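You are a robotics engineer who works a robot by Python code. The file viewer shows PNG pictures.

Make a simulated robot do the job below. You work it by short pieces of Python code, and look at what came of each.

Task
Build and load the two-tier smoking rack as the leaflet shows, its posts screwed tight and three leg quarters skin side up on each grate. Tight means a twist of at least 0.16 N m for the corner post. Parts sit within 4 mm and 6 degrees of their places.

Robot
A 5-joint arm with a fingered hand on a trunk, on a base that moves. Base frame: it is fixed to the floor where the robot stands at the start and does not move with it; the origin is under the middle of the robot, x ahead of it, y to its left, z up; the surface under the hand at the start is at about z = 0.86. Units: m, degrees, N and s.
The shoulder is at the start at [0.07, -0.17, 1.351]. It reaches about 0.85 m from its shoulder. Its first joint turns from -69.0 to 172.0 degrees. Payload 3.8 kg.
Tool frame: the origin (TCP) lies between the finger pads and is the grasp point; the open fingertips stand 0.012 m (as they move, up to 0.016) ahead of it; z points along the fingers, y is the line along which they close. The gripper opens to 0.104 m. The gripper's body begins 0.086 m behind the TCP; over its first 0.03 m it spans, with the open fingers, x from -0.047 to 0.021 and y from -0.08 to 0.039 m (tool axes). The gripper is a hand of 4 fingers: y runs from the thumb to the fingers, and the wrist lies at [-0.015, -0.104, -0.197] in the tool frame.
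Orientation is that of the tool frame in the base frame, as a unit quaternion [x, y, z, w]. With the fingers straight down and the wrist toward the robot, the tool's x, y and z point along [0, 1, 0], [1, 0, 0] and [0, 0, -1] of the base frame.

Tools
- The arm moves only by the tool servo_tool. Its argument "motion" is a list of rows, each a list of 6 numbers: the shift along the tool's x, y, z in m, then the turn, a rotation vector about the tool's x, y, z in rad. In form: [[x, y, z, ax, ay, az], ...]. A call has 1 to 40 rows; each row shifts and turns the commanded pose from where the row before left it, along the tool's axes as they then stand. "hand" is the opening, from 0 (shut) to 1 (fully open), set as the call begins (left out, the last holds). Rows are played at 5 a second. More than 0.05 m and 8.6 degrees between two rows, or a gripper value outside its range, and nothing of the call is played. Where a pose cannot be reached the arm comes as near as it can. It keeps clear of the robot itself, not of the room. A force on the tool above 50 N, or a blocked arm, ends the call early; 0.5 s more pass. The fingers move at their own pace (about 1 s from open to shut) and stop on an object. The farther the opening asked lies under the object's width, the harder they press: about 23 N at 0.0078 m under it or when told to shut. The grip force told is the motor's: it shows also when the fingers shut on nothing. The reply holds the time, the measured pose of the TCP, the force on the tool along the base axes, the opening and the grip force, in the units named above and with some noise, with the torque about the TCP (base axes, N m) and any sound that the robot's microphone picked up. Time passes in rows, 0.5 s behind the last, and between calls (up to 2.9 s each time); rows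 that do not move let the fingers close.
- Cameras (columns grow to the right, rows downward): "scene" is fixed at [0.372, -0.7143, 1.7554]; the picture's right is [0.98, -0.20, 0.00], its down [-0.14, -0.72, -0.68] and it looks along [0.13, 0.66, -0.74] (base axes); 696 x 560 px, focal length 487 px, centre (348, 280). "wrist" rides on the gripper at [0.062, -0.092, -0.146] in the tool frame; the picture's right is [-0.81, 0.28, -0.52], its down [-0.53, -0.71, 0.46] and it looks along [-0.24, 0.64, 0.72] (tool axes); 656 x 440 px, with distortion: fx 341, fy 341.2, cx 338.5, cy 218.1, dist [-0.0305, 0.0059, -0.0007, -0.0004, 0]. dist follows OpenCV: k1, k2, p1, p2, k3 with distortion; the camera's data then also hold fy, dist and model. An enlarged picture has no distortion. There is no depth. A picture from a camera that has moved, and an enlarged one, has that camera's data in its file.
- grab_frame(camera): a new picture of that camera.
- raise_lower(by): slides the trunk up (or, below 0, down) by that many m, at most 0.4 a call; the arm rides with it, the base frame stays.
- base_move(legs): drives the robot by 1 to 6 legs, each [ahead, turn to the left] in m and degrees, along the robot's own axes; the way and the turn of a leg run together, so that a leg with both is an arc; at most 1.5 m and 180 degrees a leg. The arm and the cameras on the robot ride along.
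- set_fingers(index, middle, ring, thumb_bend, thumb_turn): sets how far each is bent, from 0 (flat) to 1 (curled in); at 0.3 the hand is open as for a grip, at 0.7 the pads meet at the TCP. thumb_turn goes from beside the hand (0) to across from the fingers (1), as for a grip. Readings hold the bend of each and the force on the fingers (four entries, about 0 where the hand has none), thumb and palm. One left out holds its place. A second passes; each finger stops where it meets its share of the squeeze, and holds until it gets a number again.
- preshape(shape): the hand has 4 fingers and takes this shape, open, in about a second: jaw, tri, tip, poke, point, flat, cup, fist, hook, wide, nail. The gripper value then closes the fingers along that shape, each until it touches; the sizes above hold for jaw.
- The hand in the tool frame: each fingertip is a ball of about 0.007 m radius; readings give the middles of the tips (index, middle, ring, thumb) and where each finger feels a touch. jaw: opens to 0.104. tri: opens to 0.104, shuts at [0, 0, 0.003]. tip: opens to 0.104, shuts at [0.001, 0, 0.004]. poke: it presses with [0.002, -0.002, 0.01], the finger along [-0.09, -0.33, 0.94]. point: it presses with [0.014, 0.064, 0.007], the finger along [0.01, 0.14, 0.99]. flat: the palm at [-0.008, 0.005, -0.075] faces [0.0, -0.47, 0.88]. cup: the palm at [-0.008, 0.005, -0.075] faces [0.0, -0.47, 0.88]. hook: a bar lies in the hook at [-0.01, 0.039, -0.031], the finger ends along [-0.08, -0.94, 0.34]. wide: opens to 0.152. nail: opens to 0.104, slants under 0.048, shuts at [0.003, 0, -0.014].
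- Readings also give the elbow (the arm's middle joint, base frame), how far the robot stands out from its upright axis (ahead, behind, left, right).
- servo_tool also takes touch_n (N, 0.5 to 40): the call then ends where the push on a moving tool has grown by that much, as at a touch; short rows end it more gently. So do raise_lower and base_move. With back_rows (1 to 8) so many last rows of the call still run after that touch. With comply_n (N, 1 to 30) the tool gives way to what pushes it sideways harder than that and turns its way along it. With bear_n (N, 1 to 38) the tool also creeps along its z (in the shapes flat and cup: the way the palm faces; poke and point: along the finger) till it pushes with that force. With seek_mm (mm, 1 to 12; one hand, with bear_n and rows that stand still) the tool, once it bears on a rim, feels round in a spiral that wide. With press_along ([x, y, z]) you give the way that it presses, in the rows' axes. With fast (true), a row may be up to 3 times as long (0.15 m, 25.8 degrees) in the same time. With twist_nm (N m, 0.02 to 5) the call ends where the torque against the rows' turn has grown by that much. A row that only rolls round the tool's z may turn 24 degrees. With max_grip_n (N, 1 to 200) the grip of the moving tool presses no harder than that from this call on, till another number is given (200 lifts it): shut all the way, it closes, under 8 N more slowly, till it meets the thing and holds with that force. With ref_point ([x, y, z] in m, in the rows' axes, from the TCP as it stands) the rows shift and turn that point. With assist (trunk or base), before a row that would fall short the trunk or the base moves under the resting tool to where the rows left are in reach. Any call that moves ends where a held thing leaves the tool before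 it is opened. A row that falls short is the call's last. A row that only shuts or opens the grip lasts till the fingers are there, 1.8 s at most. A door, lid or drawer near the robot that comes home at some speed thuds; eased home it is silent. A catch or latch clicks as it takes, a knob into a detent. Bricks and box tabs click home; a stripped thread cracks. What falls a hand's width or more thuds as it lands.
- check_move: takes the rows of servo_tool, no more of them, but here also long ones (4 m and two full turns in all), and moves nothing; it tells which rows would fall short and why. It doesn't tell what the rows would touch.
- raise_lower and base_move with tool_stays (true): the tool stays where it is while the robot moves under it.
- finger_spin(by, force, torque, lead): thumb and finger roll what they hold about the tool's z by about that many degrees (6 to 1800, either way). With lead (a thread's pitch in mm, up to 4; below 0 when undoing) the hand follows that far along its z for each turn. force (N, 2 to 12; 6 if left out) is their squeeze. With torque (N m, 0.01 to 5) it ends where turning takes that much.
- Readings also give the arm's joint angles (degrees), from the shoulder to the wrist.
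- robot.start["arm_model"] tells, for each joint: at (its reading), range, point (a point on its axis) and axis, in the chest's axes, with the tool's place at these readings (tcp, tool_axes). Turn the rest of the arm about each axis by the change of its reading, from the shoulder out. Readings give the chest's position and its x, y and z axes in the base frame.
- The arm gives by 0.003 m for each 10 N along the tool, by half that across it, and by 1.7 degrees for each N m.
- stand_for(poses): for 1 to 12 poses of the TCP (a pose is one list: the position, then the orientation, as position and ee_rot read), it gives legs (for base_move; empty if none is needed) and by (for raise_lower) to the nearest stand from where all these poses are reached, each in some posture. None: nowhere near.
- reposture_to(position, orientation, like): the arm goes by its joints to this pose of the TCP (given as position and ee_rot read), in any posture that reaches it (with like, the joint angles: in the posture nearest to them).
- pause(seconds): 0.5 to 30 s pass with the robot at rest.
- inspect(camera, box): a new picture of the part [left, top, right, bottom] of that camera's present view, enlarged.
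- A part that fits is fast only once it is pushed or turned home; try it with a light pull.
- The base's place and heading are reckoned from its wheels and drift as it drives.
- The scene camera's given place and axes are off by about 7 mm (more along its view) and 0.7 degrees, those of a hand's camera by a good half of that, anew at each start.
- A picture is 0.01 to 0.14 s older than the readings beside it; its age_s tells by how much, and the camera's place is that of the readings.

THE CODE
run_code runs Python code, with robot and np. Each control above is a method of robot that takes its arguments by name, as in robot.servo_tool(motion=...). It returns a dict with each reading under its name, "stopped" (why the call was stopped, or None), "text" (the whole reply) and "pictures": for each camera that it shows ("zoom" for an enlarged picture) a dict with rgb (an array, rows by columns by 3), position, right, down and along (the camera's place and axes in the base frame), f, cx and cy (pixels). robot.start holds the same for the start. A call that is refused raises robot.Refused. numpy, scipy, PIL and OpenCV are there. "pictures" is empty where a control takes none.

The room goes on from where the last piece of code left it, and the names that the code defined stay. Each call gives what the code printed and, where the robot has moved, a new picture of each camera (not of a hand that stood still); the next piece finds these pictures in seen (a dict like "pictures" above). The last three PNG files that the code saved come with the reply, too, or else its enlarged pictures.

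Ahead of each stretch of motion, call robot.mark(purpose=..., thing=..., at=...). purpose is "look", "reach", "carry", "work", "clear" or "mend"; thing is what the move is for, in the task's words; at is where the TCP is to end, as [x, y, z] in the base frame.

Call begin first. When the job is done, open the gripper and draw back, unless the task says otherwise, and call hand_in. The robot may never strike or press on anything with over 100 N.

Request:
begin()

```text
The code runs in /workdir/runs/start0.
clock: 0.0
position: [0.5029, -0.3131, 1.0289]
ee_rot: [0.707, 0.707, 0.0, 0.0]
force: [-0.3, -0.5, 0.2]
wrist_torque: [0.01, -0.01, 0.0]
width: 0.1034
grasp_force: 0.1
shape: jaw
bend: [0.3, 0.3, 0.3, 0.3, 0.97]
finger forces: [0.1, 0.0, 0.1, 0.0, 0.0, 0.1]
fingertips: [[0.0063, 0.0579, 0.0032], [-0.0114, 0.059, 0.0047], [-0.0271, 0.0592, 0.0002], [-0.0003, -0.0586, 0.0016]]
joint angles: [-53.0, 139.9, 0.0, 115.3, 0.0, -25.3, 139.9]
elbow: [0.2935, -0.3889, 1.4827]
trunk travel left (down, up): [-0.804, 0.136]
robot x, y, heading: [-0.0027, 0.0046, -0.1]
stands out: [0.58, 0.272, 0.309, 0.463]
chest position: [-0.0001, -0.0013, 1.3508]
chest axes: [[1.0, 0.0, -0.0001], [0.0, 1.0, 0.0002], [0.0001, -0.0002, 1.0]]
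at 0 s; pictures: scene, wrist
```

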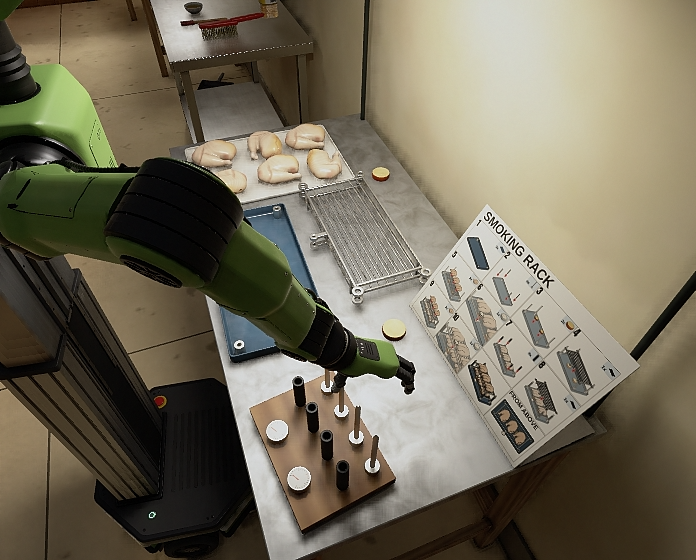

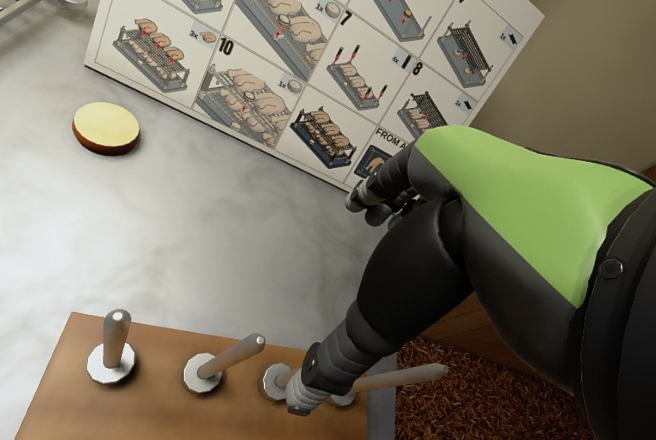

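```python
from PIL import Image
import cv2, json
print(robot.start.keys())
for k,v in robot.start.items():
    if k not in('pictures','text'): print(k,v)
for k,v in robot.start['pictures'].items():
    print(k,{a:b for a,b in v.items() if a!='rgb'})
r=robot.inspect(camera='scene',box=[405,195,645,475]); Image.fromarray(r['pictures']['zoom']['rgb']).save('leaf.png')
print(r['text']); print(r['pictures']['zoom']['rgb'].shape)
r=robot.inspect(camera='scene',box=[170,100,440,320]); Image.fromarray(r['pictures']['zoom']['rgb']).save('a.png')
r=robot.inspect(camera='scene',box=[200,310,440,540]); Image.fromarray(r['pictures']['zoom']['rgb']).save('b.png')
```

```text
dict_keys(['stopped', 'text', 'clock', 'position', 'ee_rot', 'force', 'wrist_torque', 'width', 'grasp_force', 'shape', 'bend', 'finger forces', 'fingertips', 'joint angles', 'elbow', 'trunk travel left (down, up)', 'robot x, y, heading', 'stands out', 'chest position', 'chest axes', 'pictures', 'arm_model'])
stopped None
clock 0.0
position [0.5029, -0.3131, 1.0289]
ee_rot [0.707, 0.707, 0.0, 0.0]
force [-0.3, -0.5, 0.2]
wrist_torque [0.01, -0.01, 0.0]
width 0.1034
grasp_force 0.1
shape jaw
bend [0.3, 0.3, 0.3, 0.3, 0.97]
finger forces [0.1, 0.0, 0.1, 0.0, 0.0, 0.1]
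fingertips [[0.0063, 0.0579, 0.0032], [-0.0114, 0.059, 0.0047], [-0.0271, 0.0592, 0.0002], [-0.0003, -0.0586, 0.0016]]
joint angles [-53.0, 139.9, 0.0, 115.3, 0.0, -25.3, 139.9]
elbow [0.2935, -0.3889, 1.4827]
trunk travel left (down, up) [-0.804, 0.136]
robot x, y, heading [-0.0027, 0.0046, -0.1]
stands out [0.58, 0.272, 0.309, 0.463]
chest position [-0.0001, -0.0013, 1.3508]
chest axes [[1.0, 0.0, -0.0001], [0.0, 1.0, 0.0002], [0.0001, -0.0002, 1.0]]
arm_model {'at': [-53.01, 139.91, 0.0, 115.29, 0.0, -25.3, 139.9], 'range': [[-66.0, 170.0], [-23.0, 147.0], [0.0, 0.0], [2.0, 144.0], [0.0, 0.0], [-115.0, 115.0], [-172.0, 172.0]], 'point': [[0.0699, -0.1001, 0.0001], [0.0699, -0.1693, 0.0001], [0.1322, -0.2349, 0.047], [0.2952, -0.3879, 0.1328], [0.3449, -0.3802, 0.0517], [0.3994, -0.3272, -0.1255], [0.4325, -0.3273, -0.1694]], 'axis': [[0.0, -1.0, 0.0002], [-0.6018, 0.0002, 0.7987], [0.0, 0.0, 0.0], [0.5144, 0.7651, 0.3874], [0.0, 0.0, 0.0], [0.5144, 0.7651, 0.3874], [0.6018, -0.0003, -0.7986]], 'slides': [False, False, False, False, False, False, False], 'tcp': [0.5039, -0.3123, -0.3227], 'tool_axes': [[0.0, 1.0, -0.0003], [1.0, 0.0, 0.0], [0.0, -0.0003, -1.0]]}
scene {'position': array([ 0.372 , -0.7143,  1.7554]), 'right': array([ 0.9806, -0.1959,  0.    ]), 'down': array([-0.1443, -0.7223, -0.6763]), 'along': array([ 0.1325,  0.6632, -0.7366]), 'f': 487.1, 'cx': 348.0, 'cy': 280.0, 'age_s': 0.099}
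wrist {'position': array([ 0.4111, -0.2518,  1.1755]), 'right': array([ 0.275 , -0.8106,  0.517 ]), 'down': array([-0.7143, -0.5322, -0.4545]), 'along': array([ 0.6436, -0.2443, -0.7254]), 'f': 341.0, 'cx': 338.5, 'cy': 218.1, 'fy': 341.2, 'dist': array([-0.0305,  0.0059, -0.0007, -0.0004,  0.    ]), 'model': 'radial', 'age_s': 0.103}
2.00 times; it has an f, cx and cy of its own
(560, 696, 3)
at 0 s; pictures: leaf.png, a.png, b.png
```

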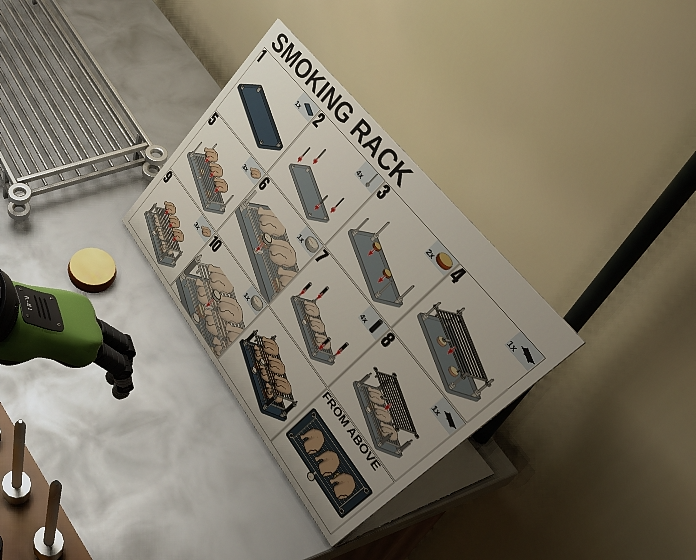

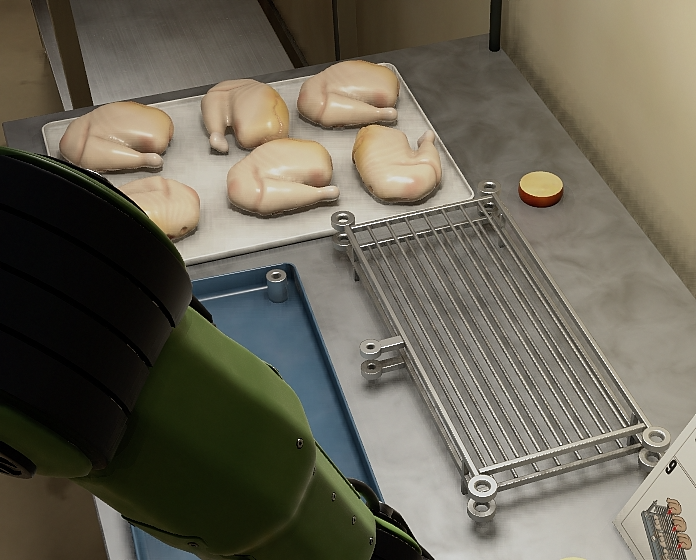

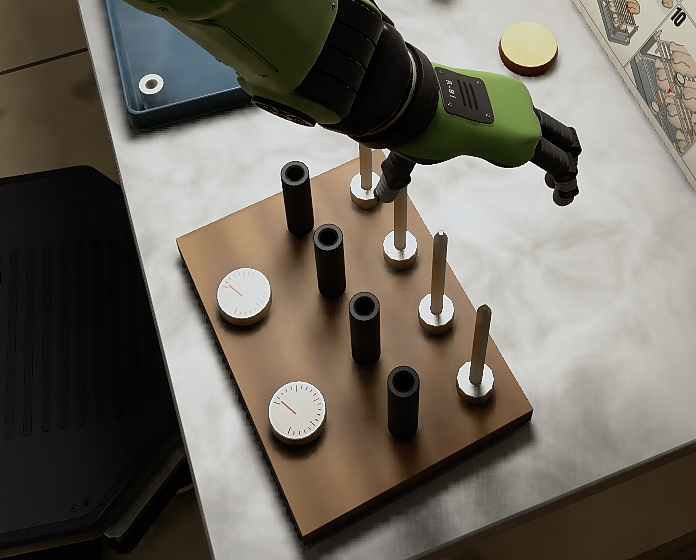

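```python
def zoom(cam,box,name=None):
    r=robot.inspect(camera=cam,box=[int(b) for b in box]); p=r['pictures']['zoom']
    if name: Image.fromarray(p['rgb']).save(name)
    return p
S0=robot.start['pictures']['scene']
def ray(p,u,v):
    x=(u-p['cx'])/p['f']; y=(v-p['cy'])/p.get('fy',p['f'])
    if 'dist' in p and p['dist'] is not None:
        K=np.array([[p['f'],0,p['cx']],[0,p.get('fy',p['f']),p['cy']],[0,0,1]])
        x,y=cv2.undistortPoints(np.array([[[u,v]]],float),K,np.array(p['dist']))[0,0]
    d=np.array(p['along'])+x*np.array(p['right'])+y*np.array(p['down'])
    return d/np.linalg.norm(d)
def onz(p,u,v,z):
    d=ray(p,u,v); o=np.array(p['position']); return o+d*(z-o[2])/d[2]
def proj(p,X):
    X=np.atleast_2d(X)-np.array(p['position'])
    c=np.stack([X@np.array(p['right']),X@np.array(p['down']),X@np.array(p['along'])],1)
    x=c[:,0]/c[:,2]; y=c[:,1]/c[:,2]
    if 'dist' in p and p['dist'] is not None:
        k1,k2,p1,p2,k3=p['dist']; r2=x*x+y*y; rad=1+k1*r2+k2*r2**2+k3*r2**3
        x,y=x*rad+2*p1*x*y+p2*(r2+2*x*x), y*rad+p1*(r2+2*y*y)+2*p2*x*y
    return np.stack([p['cx']+p['f']*x,p['cy']+p.get('fy',p['f'])*y],1)
# mosaic at 6x
def mosaic(box,k=6):
    l,t,r_,b=box
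    out=np.zeros(((b-t)*k,(r_-l)*k,3),np.float32); wt=np.zeros(out.shape[:2],np.float32)
    for y in range(t,b,80):
        for x in range(l,r_,100):
            p=zoom('scene',[x,y,min(696,x+116),min(560,y+93)])
            s=p['f']/S0['f']
            # homography from zoom pixel to big pixel
            Kz=np.array([[p['f'],0,p['cx']],[0,p['f'],p['cy']],[0,0,1]]); Rz=np.array([p['right'],p['down'],p['along']])
            Ks=np.array([[S0['f']*k,0,(S0['cx']-l)*k],[0,S0['f']*k,(S0['cy']-t)*k],[0,0,1]]); Rs=np.array([S0['right'],S0['down'],S0['along']])
            H=Ks@Rs@np.linalg.inv(Rz)@np.linalg.inv(Kz)
            w=cv2.warpPerspective(np.ones(p['rgb'].shape[:2],np.float32),H,(out.shape[1],out.shape[0]))
            w=(w>0.999).astype(np.float32)
            out+=cv2.warpPerspective(p['rgb'].astype(np.float32),H,(out.shape[1],out.shape[0]))*w[...,None]; wt+=w
    return (out/np.maximum(wt,1e-6)[...,None]).clip(0,255).astype(np.uint8)
p=zoom('scene',[400,200,516,293]); print({a:b for a,b in p.items() if a!='rgb'})
M=mosaic([400,195,650,475])
src=np.float32([[487,204],[640,366],[515,467],[408,305]]); src=(src-[400,195])*6
H=cv2.getPerspectiveTransform(np.float32(src),np.float32([[0,0],[2000,0],[2000,1600],[0,1600]]))
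L=cv2.warpPerspective(M,H,(2000,1600),flags=cv2.INTER_CUBIC)
Image.fromarray(L).save('leaf.png')
Image.fromarray(L[100:1150,0:1000]).save('l1.png');Image.fromarray(L[100:1150,1000:]).save('l2.png')
```

```text
{'position': array([ 0.372 , -0.7143,  1.7554]), 'right': array([ 0.9806, -0.1959,  0.    ]), 'down': array([-0.1443, -0.7223, -0.6763]), 'along': array([ 0.1325,  0.6632, -0.7366]), 'f': 2922.6, 'cx': -312.0, 'cy': 481.0, 'age_s': 0.099}
at 0 s; pictures: leaf.png, l1.png, l2.png
```

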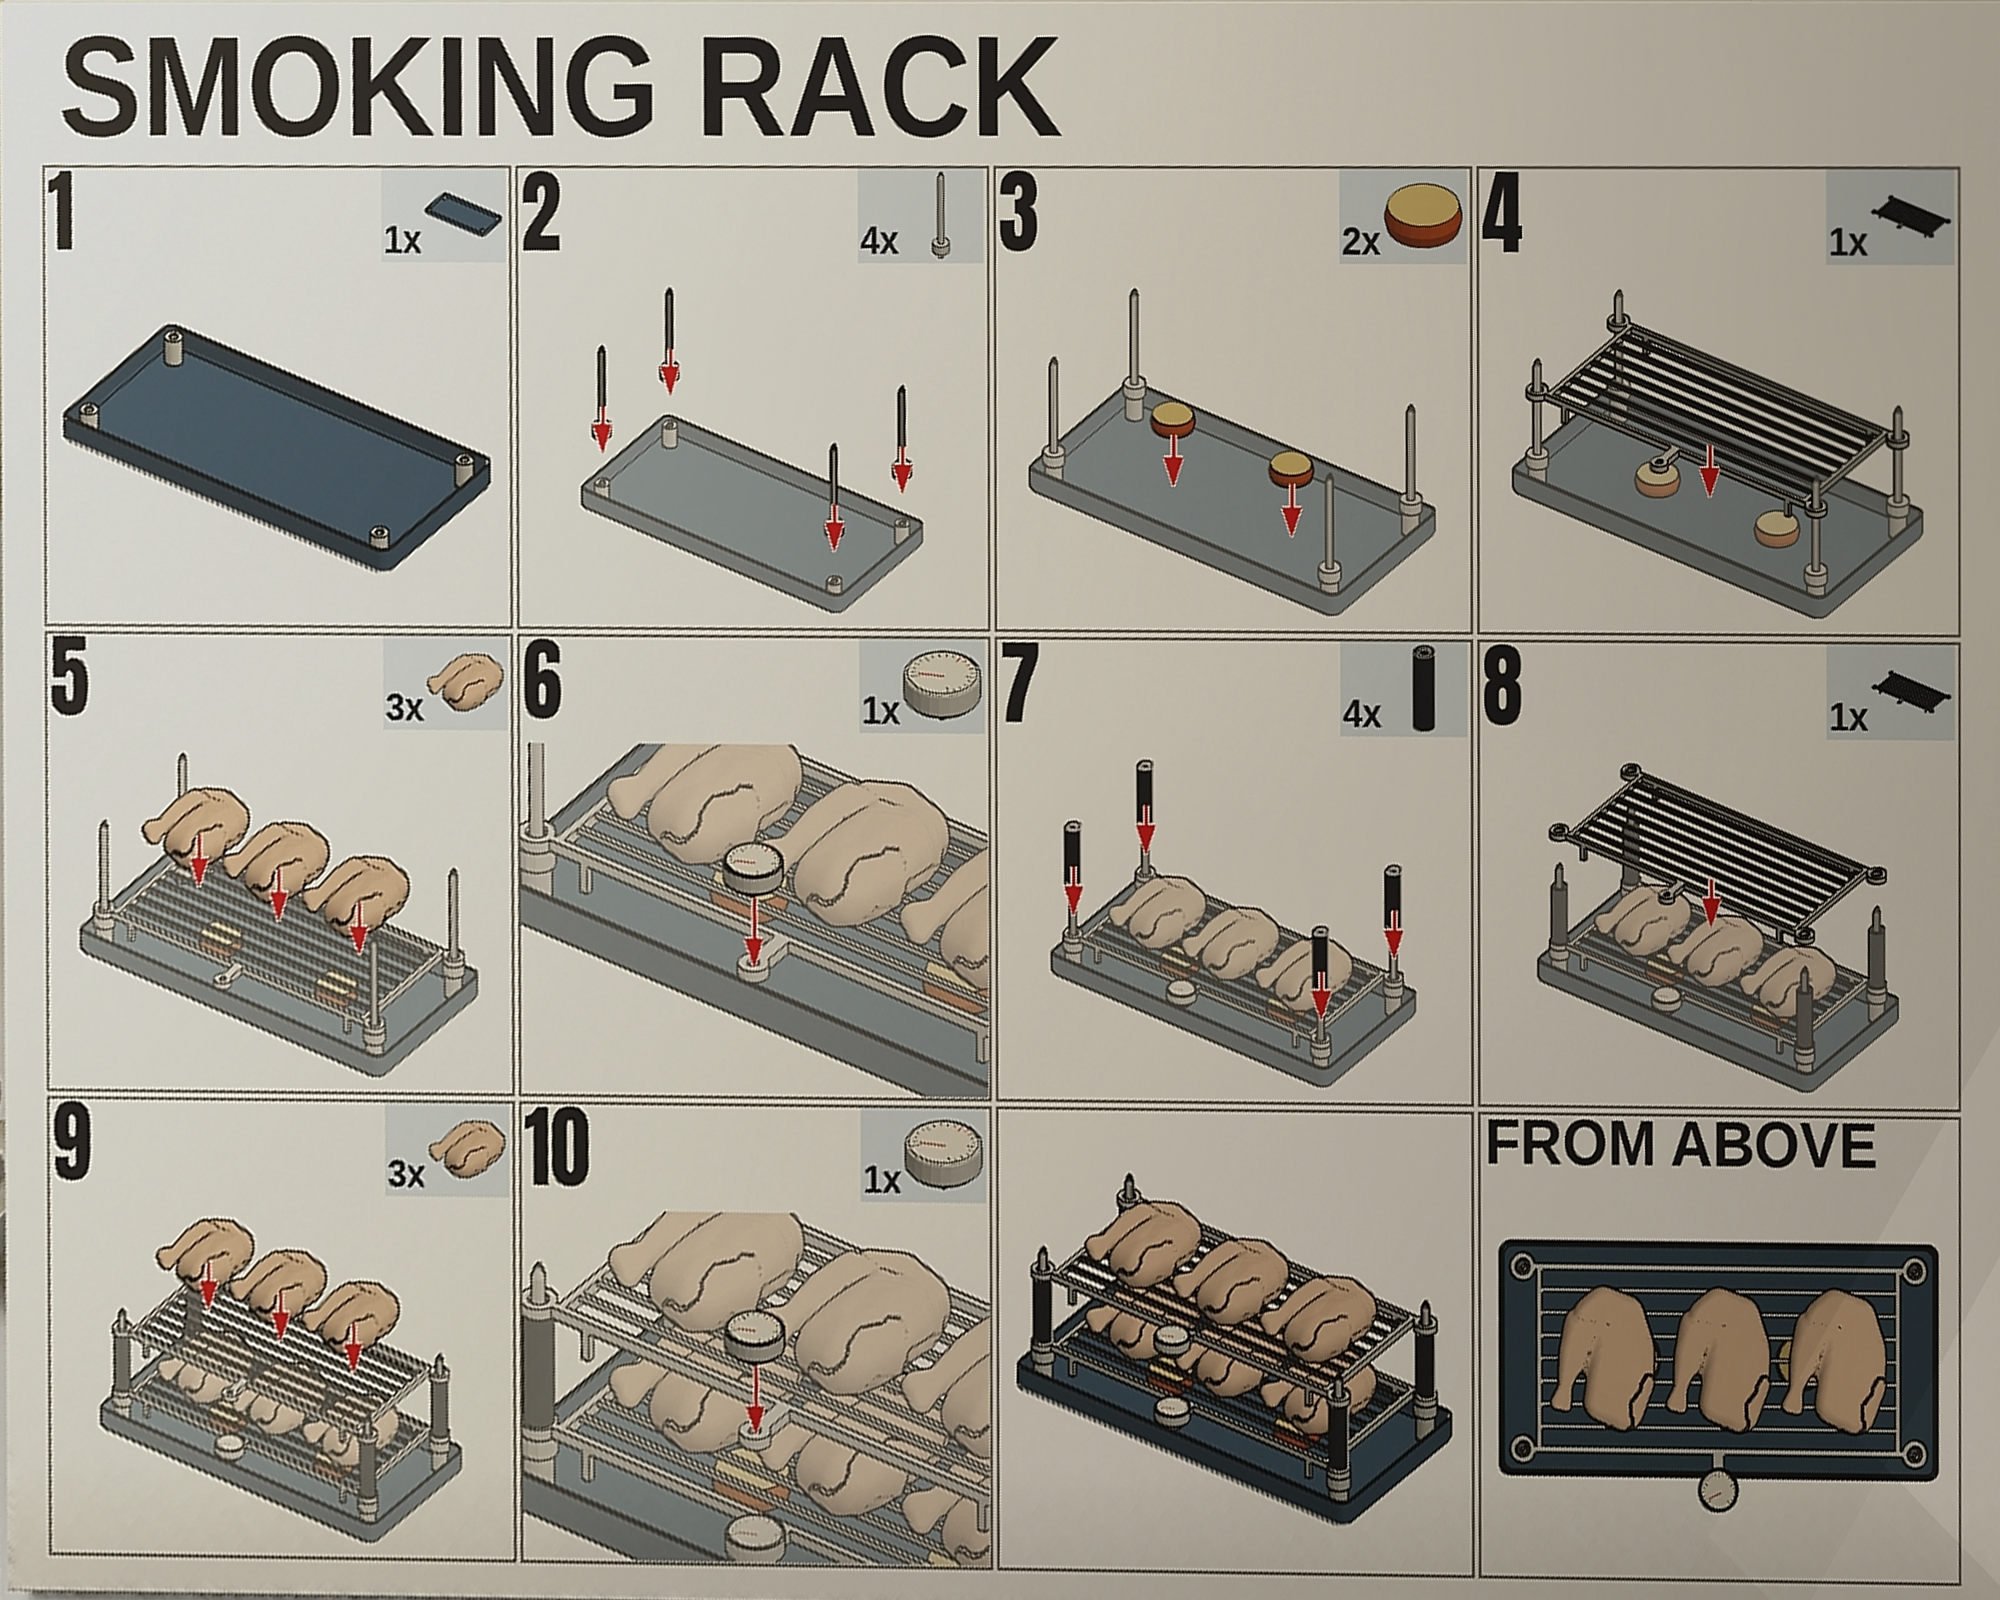

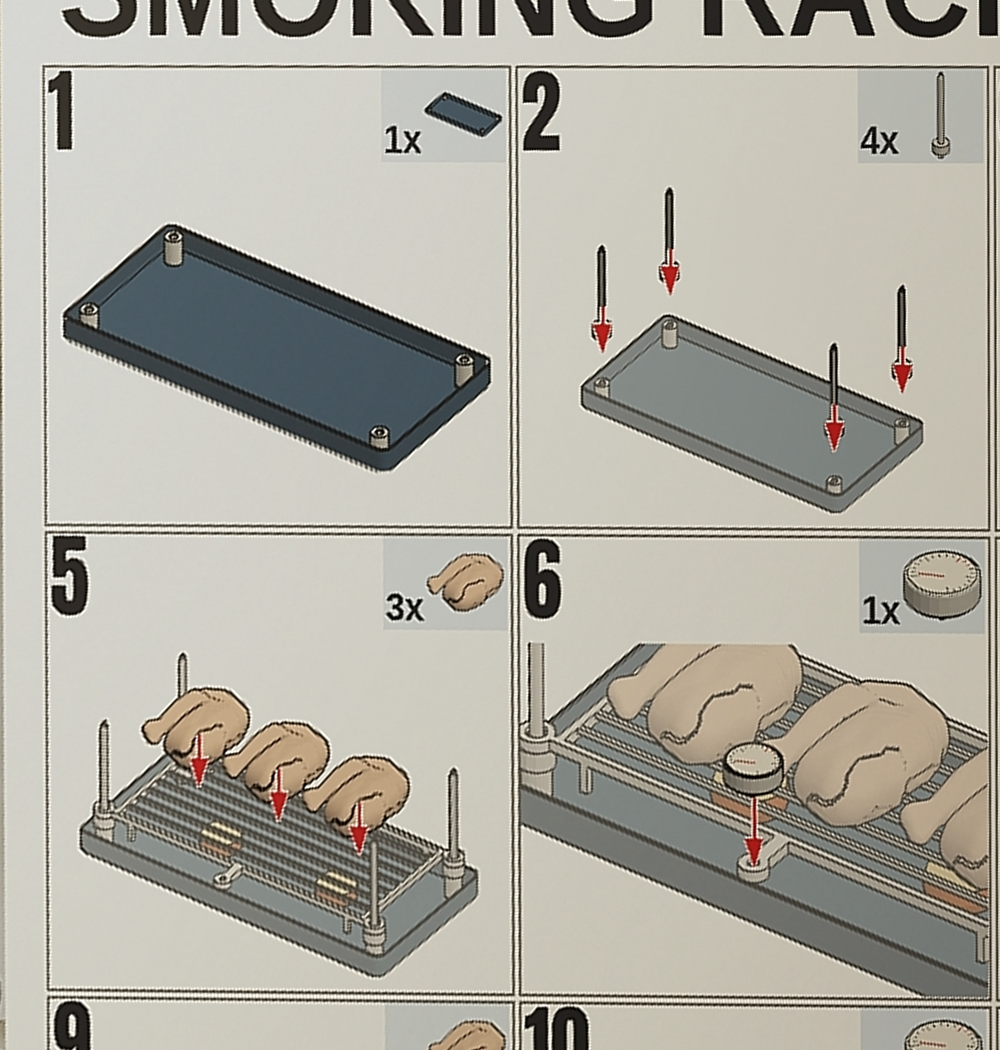

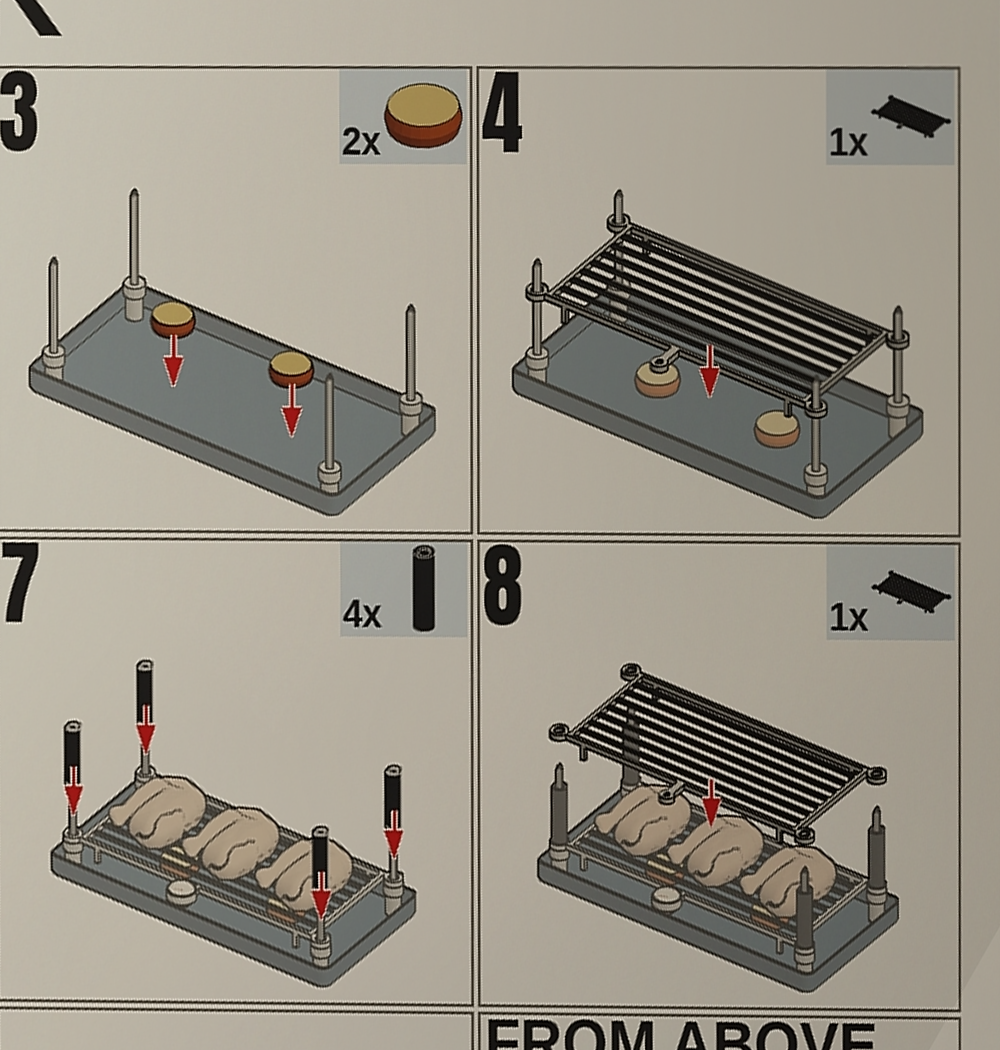

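```python
LEAF=L.copy()
Image.fromarray(mosaic([180,110,400,210])).save('a.png')
Image.fromarray(mosaic([200,160,440,370])).save('b.png')
Image.fromarray(mosaic([240,360,410,540])).save('c.png')
```

```text
at 0 s; pictures: a.png, b.png, c.png
```

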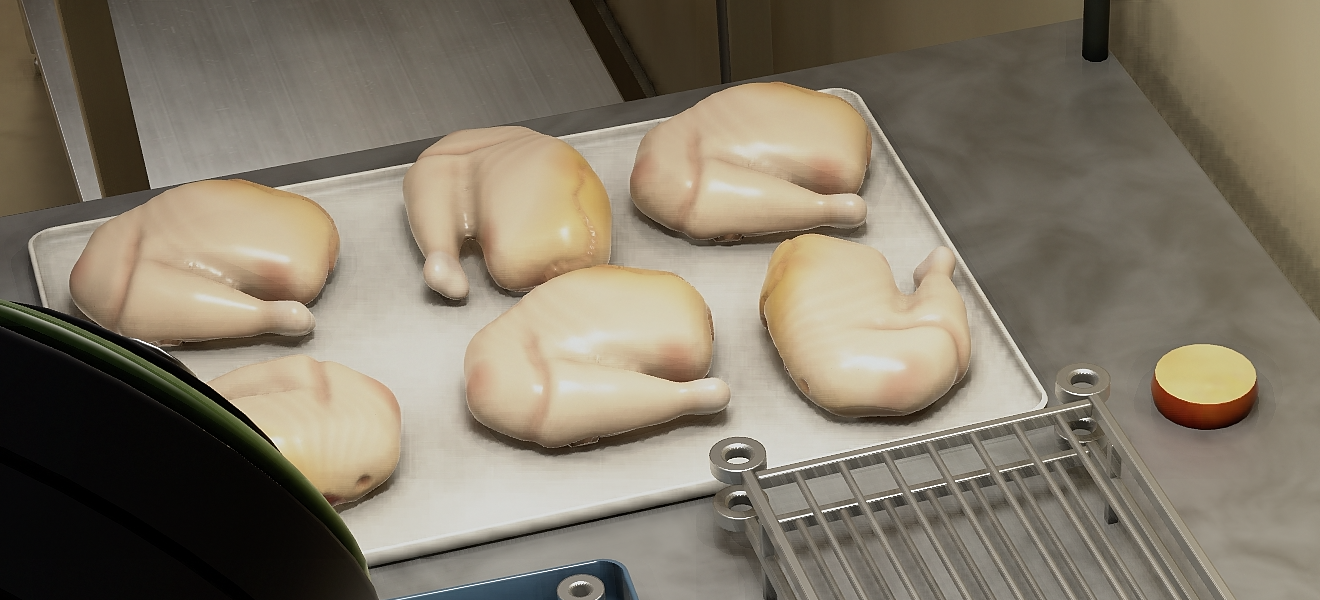

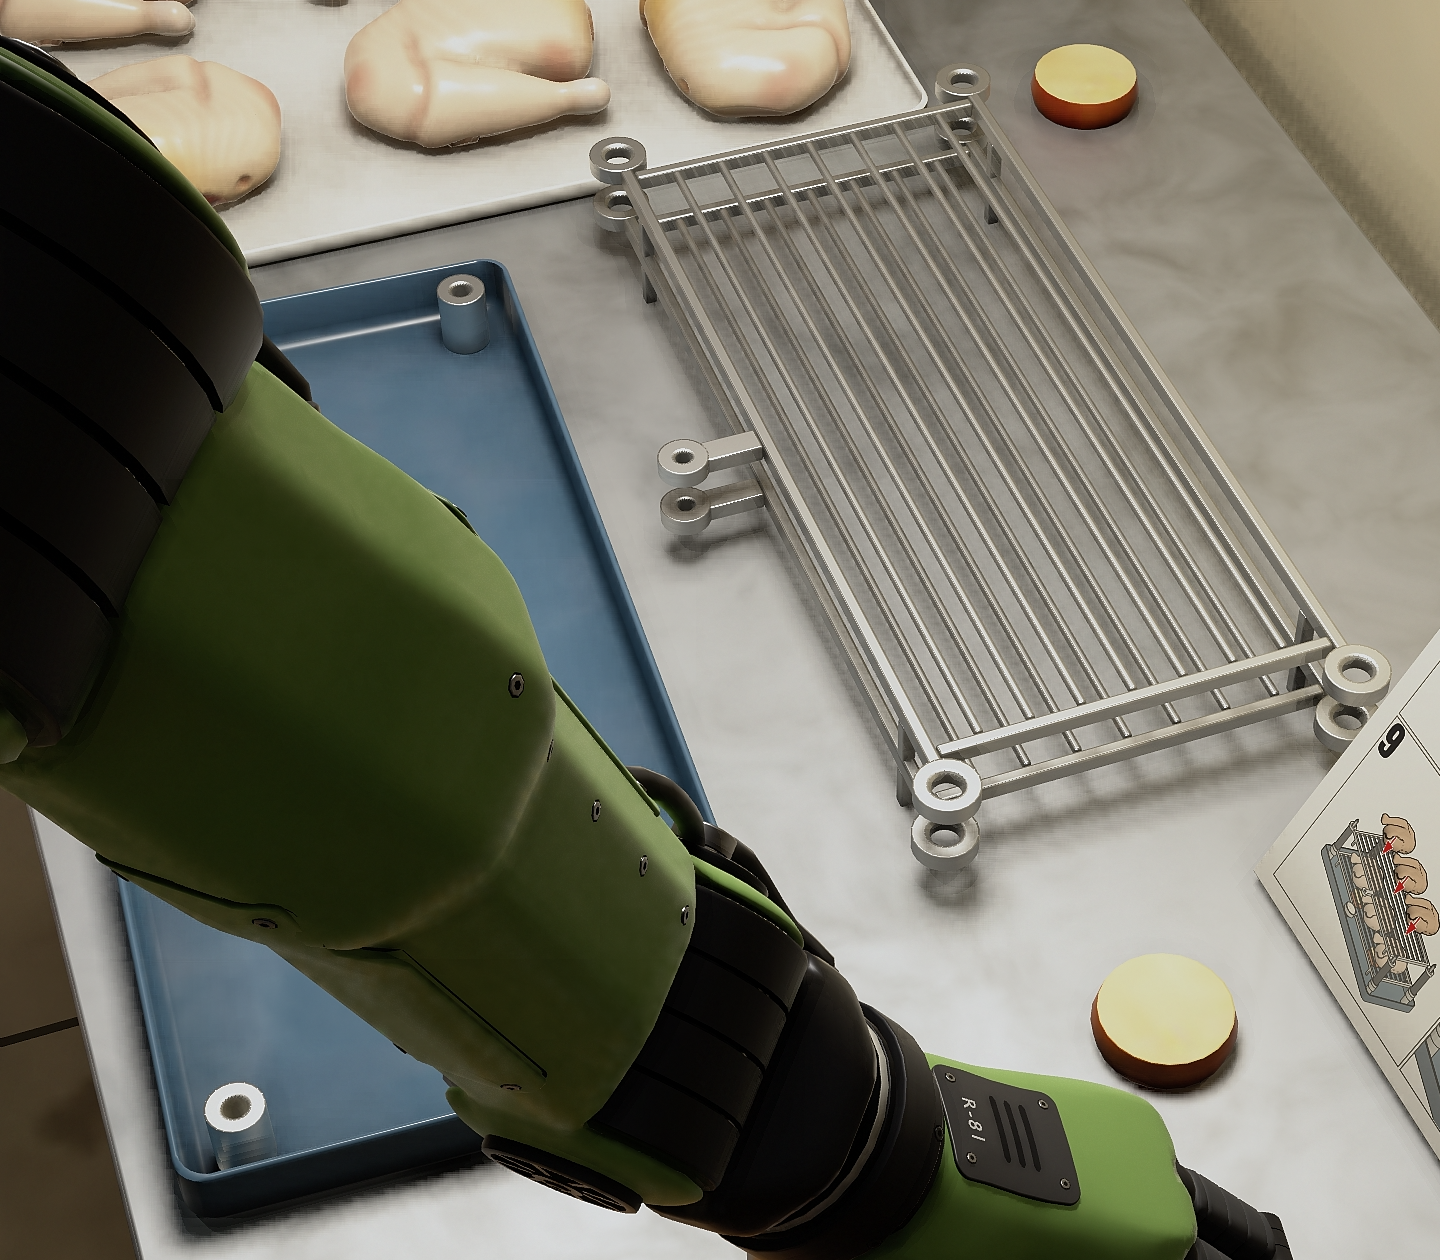

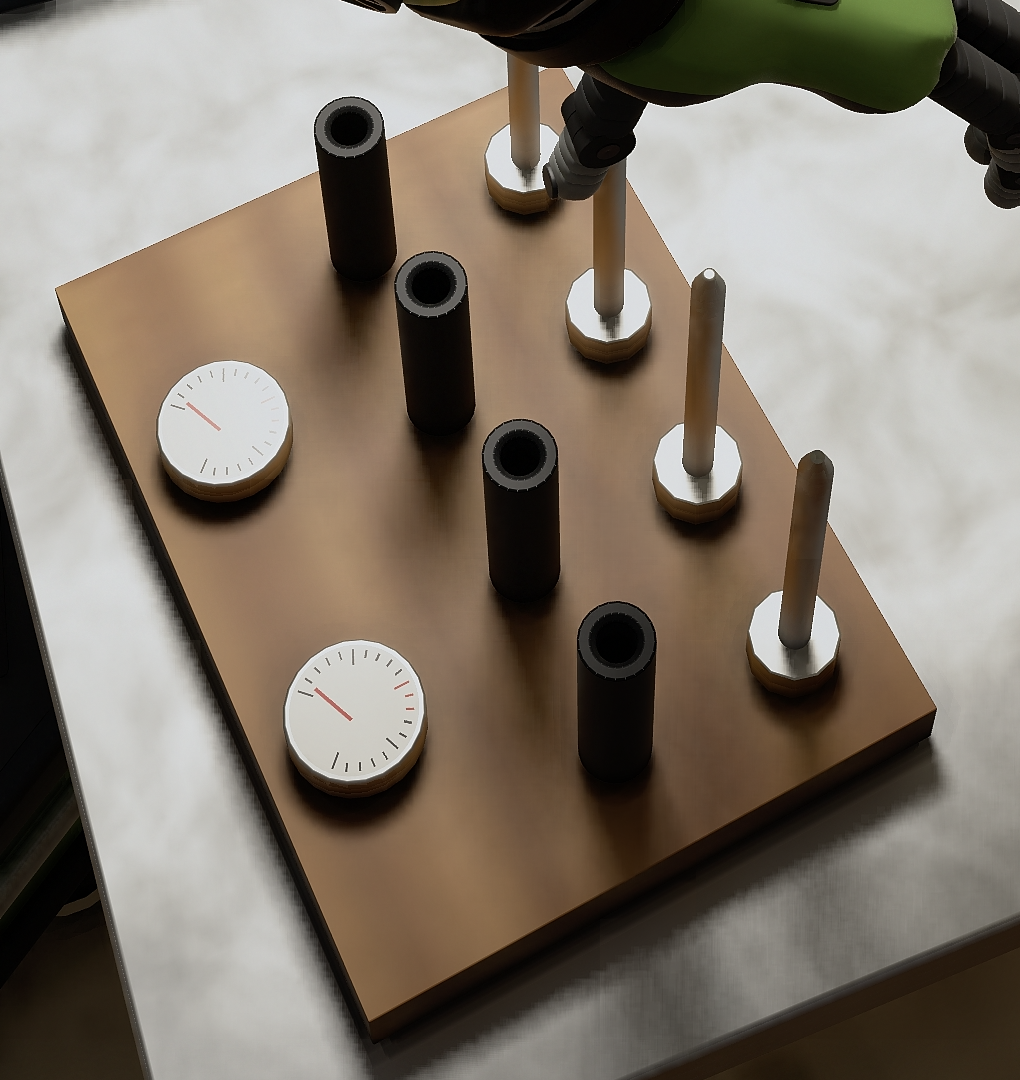

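```python
from scipy.spatial.transform import Rotation as Rot
from scipy.optimize import least_squares
np.set_printoptions(precision=4,suppress=True,linewidth=160)
def mb(u,v,box): return box[0]+u/6, box[1]+v/6
A=[180,110];B=[200,160];C=[240,360]
for n,(u,v,bx,z) in dict(
 board1=(56,288,C,.875),board2=(370,1022,C,.875),board3=(936,708,C,.875),
 post1=(525,160,C,.89),post2=(609,306,C,.89),post3=(698,464,C,.89),post4=(794,636,C,.89),
 sl1=(362,250,C,.875),sl2=(440,402,C,.875),sl3=(524,567,C,.875),sl4=(615,745,C,.875),
 d1=(224,422,C,.895),d2=(355,710,C,.895),
 bossNR=(235,1105,B,.89),bossFL=(461,290,B,.89),
 g1=(618,153,B,.91),g2=(962,77,B,.91),g3=(1357,670,B,.91),g4=(947,785,B,.91),gt=(683,456,B,.91),
 ap1=(1084,72,B,.88),ap2=(1164,1006,B,.88),
 c1=(205,260,A,.885),c2=(510,205,A,.885),c3=(750,160,A,.885),c4=(300,420,A,.885),c5=(590,355,A,.885),c6=(865,320,A,.885)).items():
    print(n,onz(S0,*mb(u,v,bx),z))
for n,(u,v) in dict(t1=(270,560),t2=(170,150),t3=(362,118),t4=(600,425),lf1=(408,305),lf2=(515,467)).items(): print(n,onz(S0,u,v,.86))
AM=robot.start['arm_model']
JI=[0,1,3,5,6]
q0=np.array(AM['at'])[JI]; PT=np.array(AM['point'])[JI]; AX=np.array(AM['axis'])[JI]; AX/=np.linalg.norm(AX,axis=1)[:,None]
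RNG=np.array(AM['range'])[JI]
T0=np.eye(4); T0[:3,:3]=Rot.from_matrix(np.array(AM['tool_axes']).T).as_matrix(); T0[:3,3]=AM['tcp']
def fk(q,full=False):
    T=np.eye(4); pts=[]
    for i in range(5):
        pts.append(T[:3,:3]@PT[i]+T[:3,3])
        R=Rot.from_rotvec(AX[i]*np.radians(q[i]-q0[i])).as_matrix()
        M=np.eye(4); M[:3,:3]=R; M[:3,3]=PT[i]-R@PT[i]; T=T@M
    return (T@T0,pts) if full else T@T0
print(fk([0,0,0,0,0],True))
```

```text
board1 [ 0.2718 -0.2203  0.875 ]
board2 [ 0.3436 -0.4621  0.875 ]
board3 [ 0.5204 -0.4094  0.875 ]
post1 [ 0.4303 -0.2122  0.89  ]
post2 [ 0.4479 -0.27    0.89  ]
post3 [ 0.465  -0.3278  0.89  ]
post4 [ 0.4819 -0.3858  0.89  ]
sl1 [ 0.3725 -0.2263  0.875 ]
sl2 [ 0.3899 -0.2846  0.875 ]
sl3 [ 0.4073 -0.3431  0.875 ]
sl4 [ 0.4246 -0.4013  0.875 ]
d1 [ 0.3226 -0.2877  0.895 ]
d2 [ 0.3511 -0.3838  0.895 ]
bossNR [ 0.2613 -0.0731  0.89  ]
bossFL [0.3862 0.3698 0.89  ]
g1 [0.4696 0.4328 0.91  ]
g2 [0.6439 0.461  0.91  ]
g3 [0.7129 0.0368 0.91  ]
g4 [0.5397 0.0091 0.91  ]
gt [0.4681 0.2145 0.91  ]
ap1 [0.7156 0.4947 0.88  ]
ap2 [ 0.6021 -0.0884  0.88  ]
c1 [0.2177 0.6903 0.885 ]
c2 [0.381 0.712 0.885]
c3 [0.5151 0.7316 0.885 ]
c4 [0.2622 0.5364 0.885 ]
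c5 [0.4095 0.5637 0.885 ]
c6 [0.5524 0.5669 0.885 ]
t1 [ 0.2865 -0.492   0.86  ]
t2 [0.0704 0.7792 0.86  ]
t3 [0.7372 0.8568 0.86  ]
t4 [ 0.9418 -0.3832  0.86  ]
lf1 [ 0.6574 -0.0155  0.86  ]
lf2 [ 0.7435 -0.4278  0.86  ]
(array([[ 0.0001,  0.7987, -0.6017,  0.0348],
       [ 1.    , -0.0001,  0.    , -0.1543],
       [-0.    , -0.6017, -0.7987, -0.8433],
       [ 0.    ,  0.    ,  0.    ,  1.    ]]), [array([ 0.0699, -0.1001,  0.0001]), array([ 0.0699, -0.1693,  0.0001]), array([ 0.0996, -0.1694, -0.3394]), array([ 0.07  , -0.1694, -0.6229]), array([ 0.07  , -0.1694, -0.6779])])
at 0 s; pictures: none, as the robot has not moved
```

```python
Tz,ptsz=fk([0,0,0,0,0],True)
Wt=Tz[:3,:3].T@(ptsz[3]-Tz[:3,3]); At=Tz[:3,:3].T@np.array([0,0,-1.]); print(Wt,At)
SH=ptsz[1].copy(); e1=ptsz[2]-SH; e2=ptsz[3]-ptsz[2]; L1=np.hypot(e1[0],e1[2]); L2=np.hypot(e2[0],e2[2]); a1=np.arctan2(e1[0],-e1[2]); a2=np.arctan2(e2[0],-e2[2])
print(L1,L2,np.degrees([a1,a2]))
def Rdown(yaw,tilt=0,roll=0):
    # yaw: heading of tool y ; tilt: about tool x ; roll about tool y
    R0=np.array([[0,1,0],[1,0,0],[0,0,-1.]]).T
    return Rot.from_euler('z',yaw,degrees=True).as_matrix()@R0@Rot.from_euler('x',tilt,degrees=True).as_matrix()@Rot.from_euler('y',roll,degrees=True).as_matrix()
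def ik_res(W,a,h,sg):
    d=W[None,:]-(SH[None,:]+np.outer(h,[0,0,1])); D=np.linalg.norm(d,axis=1); dn=d/D[:,None]
    n=np.cross(dn,a)*sg; n/=np.linalg.norm(n,axis=1)[:,None]   # n = elbow axis (=-y at zero)
    c=(L1**2+D**2-L2**2)/(2*L1*D); ok=np.abs(c)<1; al=np.arccos(np.clip(c,-1,1))+a1
    t=np.cross(n,dn)
    u=dn*np.cos(al)[:,None]-t*np.sin(al)[:,None]
    xp=np.cross(n,u)
    return xp[:,1],ok,n,u,xp,D
print(AX, [ (fk([0,0,10,0,0])[:3,3]-Tz[:3,3])])
def ik(p,R,base=(0,0,0),hr=(0.55,1.487),margin=0):
    Rb=Rot.from_euler('z',base[2],degrees=True).as_matrix()
    p=Rb.T@(np.array(p)-[base[0],base[1],0]); R=Rb.T@R
    W=p+R@Wt; a=R@At; out=[]
    hs=np.linspace(hr[0],hr[1],190)
    for sg in(1,-1):
        f,ok,*_=ik_res(W,a,hs,sg)
        for i in np.where((f[:-1]*f[1:]<=0)&ok[:-1]&ok[1:]&(np.abs(f[:-1]-f[1:])<.3))[0]:
            h=hs[i]+(hs[i+1]-hs[i])*f[i]/(f[i]-f[i+1]+1e-15)
            _,_,n,u,xp,D=[v[0] for v in ik_res(W,a,np.array([h]),sg)]
            qa=np.degrees(np.arctan2(xp[2],xp[0]))
            dz=np.array([np.sin(np.radians(qa)),0,-np.cos(np.radians(qa))])
            qb=np.degrees(np.arctan2(-u[1],u@dz))
            qc=np.degrees(np.arccos(np.clip((D*D-L1**2-L2**2)/(2*L1*L2),-1,1))+a1-a2)
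            qd=(np.degrees(np.arctan2(a@xp,a@u))-qc+180)%360-180
            Rf=fk([qa,qb,qc,qd,0])[:3,:3]; rv=Rot.from_matrix(R@Rf.T).as_rotvec(); qe=np.degrees(rv@a)*SG6
            q=np.array([qa,qb,qc,qd,qe])
            m=min((q-RNG[:,0]).min(),(RNG[:,1]-q).min())
            if m>=margin: out.append((h,q,m))
    return out
_r=Rot.from_matrix(fk([0,0,0,0,10])[:3,:3]@Tz[:3,:3].T).as_rotvec(); SG6=np.sign(_r@np.array([0,0,-1.]))
print(ik([0.5029,-0.3131,1.0289],Rdown(0),hr=(.5,1.6)))
for rows in ([[0,0,0.05,0,0,0]]*3,[[0.05,0,0,0,0,0]]*8,[[0,-0.05,0,0,0,0]]*4,[[0,0,0,0,0,.14]]*8,[[0,0,0,0,0,-.14]]*8):
    print(rows[0],len(rows),robot.check_move(motion=rows)['text'])
```

```text
[-0.0151 -0.1044 -0.1972] [0.     0.6017 0.7987]
0.3408156828074898 0.2850631855140205 [ 4.9964 -5.9497]
[[ 0.     -1.      0.0002]
 [-0.6018  0.0002  0.7987]
 [ 0.5144  0.7651  0.3874]
 [ 0.5144  0.7651  0.3874]
 [ 0.6018 -0.0003 -0.7986]] [array([ 0.0885, -0.    , -0.0036])]
[(np.float64(1.3523556723571053), array([-53.0056, 139.5558, 115.3286, -25.3226, 139.5562]), np.float64(7.444171699032637))]
[0, 0, 0.05, 0, 0, 0] 3 would fall short: row 1, 2, 3 (row 1: the arm can't take that pose from this posture; short by 0.047 m and 0.0 degrees; the last pose is in reach with the trunk moved by -0.15 m; with assist the robot looks for a place from which the rows are in reach)
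fingertips at the last pose, as now bent (base frame): [[0.562, -0.307, 0.875], [0.563, -0.324, 0.874], [0.563, -0.341, 0.878], [0.445, -0.313, 0.876]]
[0.05, 0, 0, 0, 0, 0] 8 would fall short: row 1, 2, 3, 4, 5, 6, 7, 8 (row 1: joint 2 at its end (1 is at the shoulder); short by 0.024 m and 0.0 degrees; no clear posture reaches the last pose from here; with assist the robot looks for a place from which the rows are in reach)
fingertips at the last pose, as now bent (base frame): [[0.562, 0.093, 1.025], [0.563, 0.076, 1.024], [0.563, 0.059, 1.028], [0.445, 0.087, 1.026]]
[0, -0.05, 0, 0, 0, 0] 4 would fall short: row 1, 2, 3, 4 (row 1: the arm can't take that pose from this posture; short by 0.041 m and 0.0 degrees; no clear posture reaches the last pose from here; it does with the base -0.2 m ahead and 0.0 to the left; with assist the robot looks for a place from which the rows are in reach)
fingertips at the last pose, as now bent (base frame): [[0.362, -0.307, 1.025], [0.363, -0.324, 1.024], [0.363, -0.341, 1.028], [0.245, -0.313, 1.026]]
[0, 0, 0, 0, 0, 0.14] 8 would fall short: row 1, 2, 3, 4, 5, 6, 7, 8 (row 1: the arm can't take that pose from this posture; short by 0.001 m and 7.0 degrees; no clear posture reaches the last pose from here; with assist the robot looks for a place from which the rows are in reach)
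fingertips at the last pose, as now bent (base frame): [[0.535, -0.362, 1.025], [0.52, -0.37, 1.024], [0.504, -0.378, 1.028], [0.478, -0.259, 1.026]]
[0, 0, 0, 0, 0, -0.14] 8 would fall short: row 1, 2, 3, 4, 5, 6, 7, 8 (row 1: the arm can't take that pose from this posture; short by 0.001 m and 7.0 degrees; the last pose is in reach with the trunk moved by -0.25 m; with assist the robot looks for a place from which the rows are in reach)
fingertips at the last pose, as now bent (base frame): [[0.524, -0.258, 1.025], [0.54, -0.264, 1.024], [0.555, -0.272, 1.028], [0.478, -0.366, 1.026]]
at 0 s; pictures: scene, wrist
```

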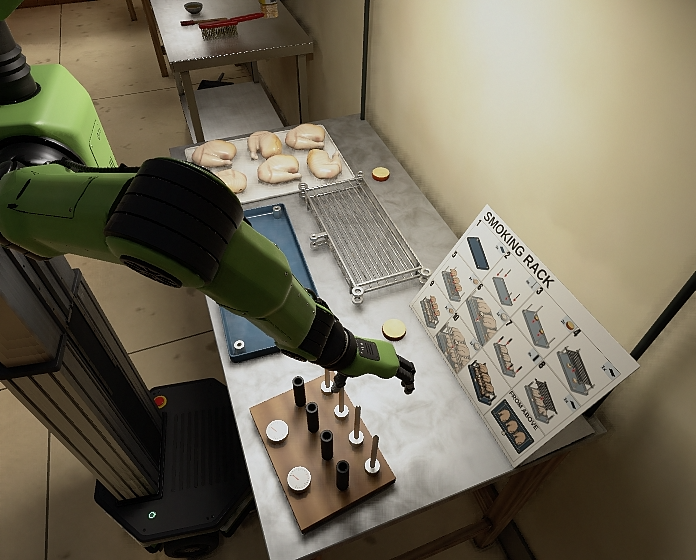

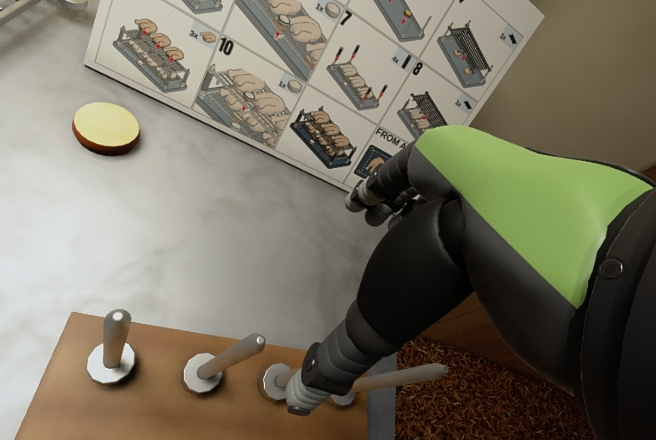

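```python
for rows in ([[0,0,0.004,0,0,0]]*10,[[0,0,-0.004,0,0,0]]*10):
    print(rows[0],len(rows),robot.check_move(motion=rows)['text'])
import matplotlib; matplotlib.use('Agg'); import matplotlib.pyplot as plt
xs=[.2,.3,.4,.5,.6,.7]; ys=[.3,.2,.1,0,-.1,-.2,-.3,-.4,-.5,-.6]
fig,ax=plt.subplots(len(ys),len(xs),figsize=(18,18),sharex=True,sharey=True)
for i,y in enumerate(ys):
    for j,x in enumerate(xs):
        P=[]
        for yaw in range(-180,180,4):
            for h,q,m in ik([x,y,.92],Rdown(yaw)): P.append((yaw,h,q[1]))
        P=np.array(P).reshape(-1,3)
        ax[i,j].scatter(P[:,0],P[:,1],c=P[:,2],vmin=-23,vmax=147,s=8,cmap='jet'); ax[i,j].set_title(f'{x},{y}',fontsize=9); ax[i,j].grid()
plt.tight_layout(); plt.savefig('m.png',dpi=80); plt.close()
```

```text
[0, 0, 0.004, 0, 0, 0] 10 would fall short: row 2, 4, 6, 9 (row 2: the arm can't take that pose from this posture; short by 0.005 m and 0.0 degrees; no clear posture reaches the last pose from here; with assist the robot looks for a place from which the rows are in reach)
fingertips at the last pose, as now bent (base frame): [[0.562, -0.307, 0.985], [0.563, -0.324, 0.984], [0.563, -0.341, 0.988], [0.445, -0.313, 0.986]]
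[0, 0, -0.004, 0, 0, 0] 10 would fall short: row 2, 4, 6, 8, 10 (row 2: the arm can't take that pose from this posture; short by 0.005 m and 0.0 degrees; no clear posture reaches the last pose from here; with assist the robot looks for a place from which the rows are in reach)
fingertips at the last pose, as now bent (base frame): [[0.562, -0.307, 1.065], [0.563, -0.324, 1.064], [0.563, -0.341, 1.068], [0.445, -0.313, 1.066]]
Traceback (most recent call last):
  File "code6", line 4, in <module>
    import matplotlib; matplotlib.use('Agg'); import matplotlib.pyplot as plt
    ^^^^^^^^^^^^^^^^^
ModuleNotFoundError: No module named 'matplotlib'
at 0 s; pictures: scene, wrist
```

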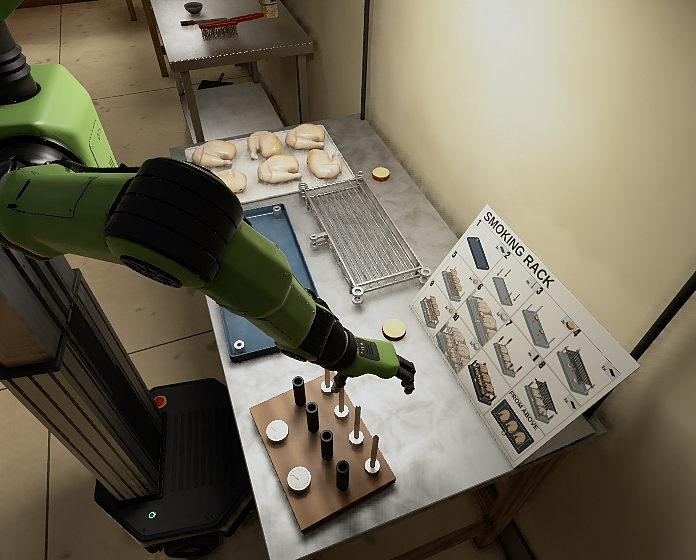

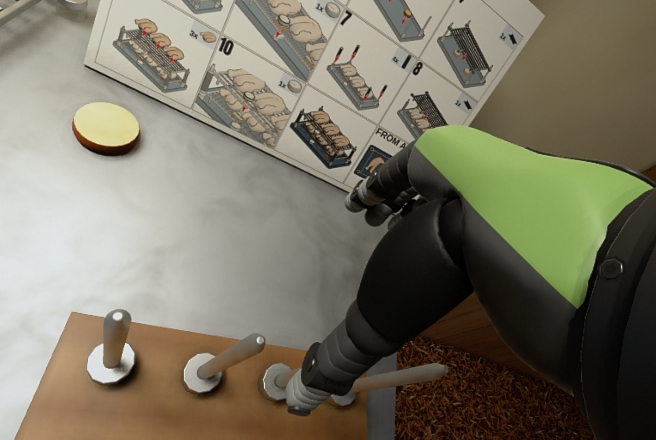

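```python
def reachmap(xs,ys,z=.92,tilt=0,roll=0,name='m.png'):
    Wd,Hd=240,150
    im=np.full((Hd*len(ys),Wd*len(xs),3),255,np.uint8)
    for i,y in enumerate(ys):
        for j,x in enumerate(xs):
            ox,oy=j*Wd,i*Hd
            cv2.rectangle(im,(ox,oy),(ox+Wd,oy+Hd),(0,0,0),1)
            for yw in(-90,0,90): cv2.line(im,(ox+int((yw+180)/360*Wd),oy),(ox+int((yw+180)/360*Wd),oy+Hd),(200,200,200),1)
            for hh in(1.0,1.1,1.2,1.3,1.4): cv2.line(im,(ox,oy+int((1.5-hh)/.6*Hd)),(ox+Wd,oy+int((1.5-hh)/.6*Hd)),(200,200,200),1)
            cv2.putText(im,f'{x},{y}',(ox+3,oy+Hd-4),0,.45,(0,0,0))
            for yaw in range(-180,180,3):
                for h,q,m in ik([x,y,z],Rdown(yaw,tilt,roll),hr=(.9,1.487)):
                    c=cv2.applyColorMap(np.uint8([[(q[1]+23)/170*255]]),cv2.COLORMAP_JET)[0,0][::-1]
                    cv2.circle(im,(ox+int((yaw+180)/360*Wd),oy+int((1.5-h)/.6*Hd)),2,tuple(int(a) for a in c),-1)
    Image.fromarray(im).save(name)
reachmap([.2,.3,.4,.5,.6,.7],[.3,.2,.1,0,-.1,-.2,-.3,-.4,-.5,-.6])
zoom('scene',[0,330,290,560],'a.png');
```

```text
at 0 s; pictures: m.png, a.png
```

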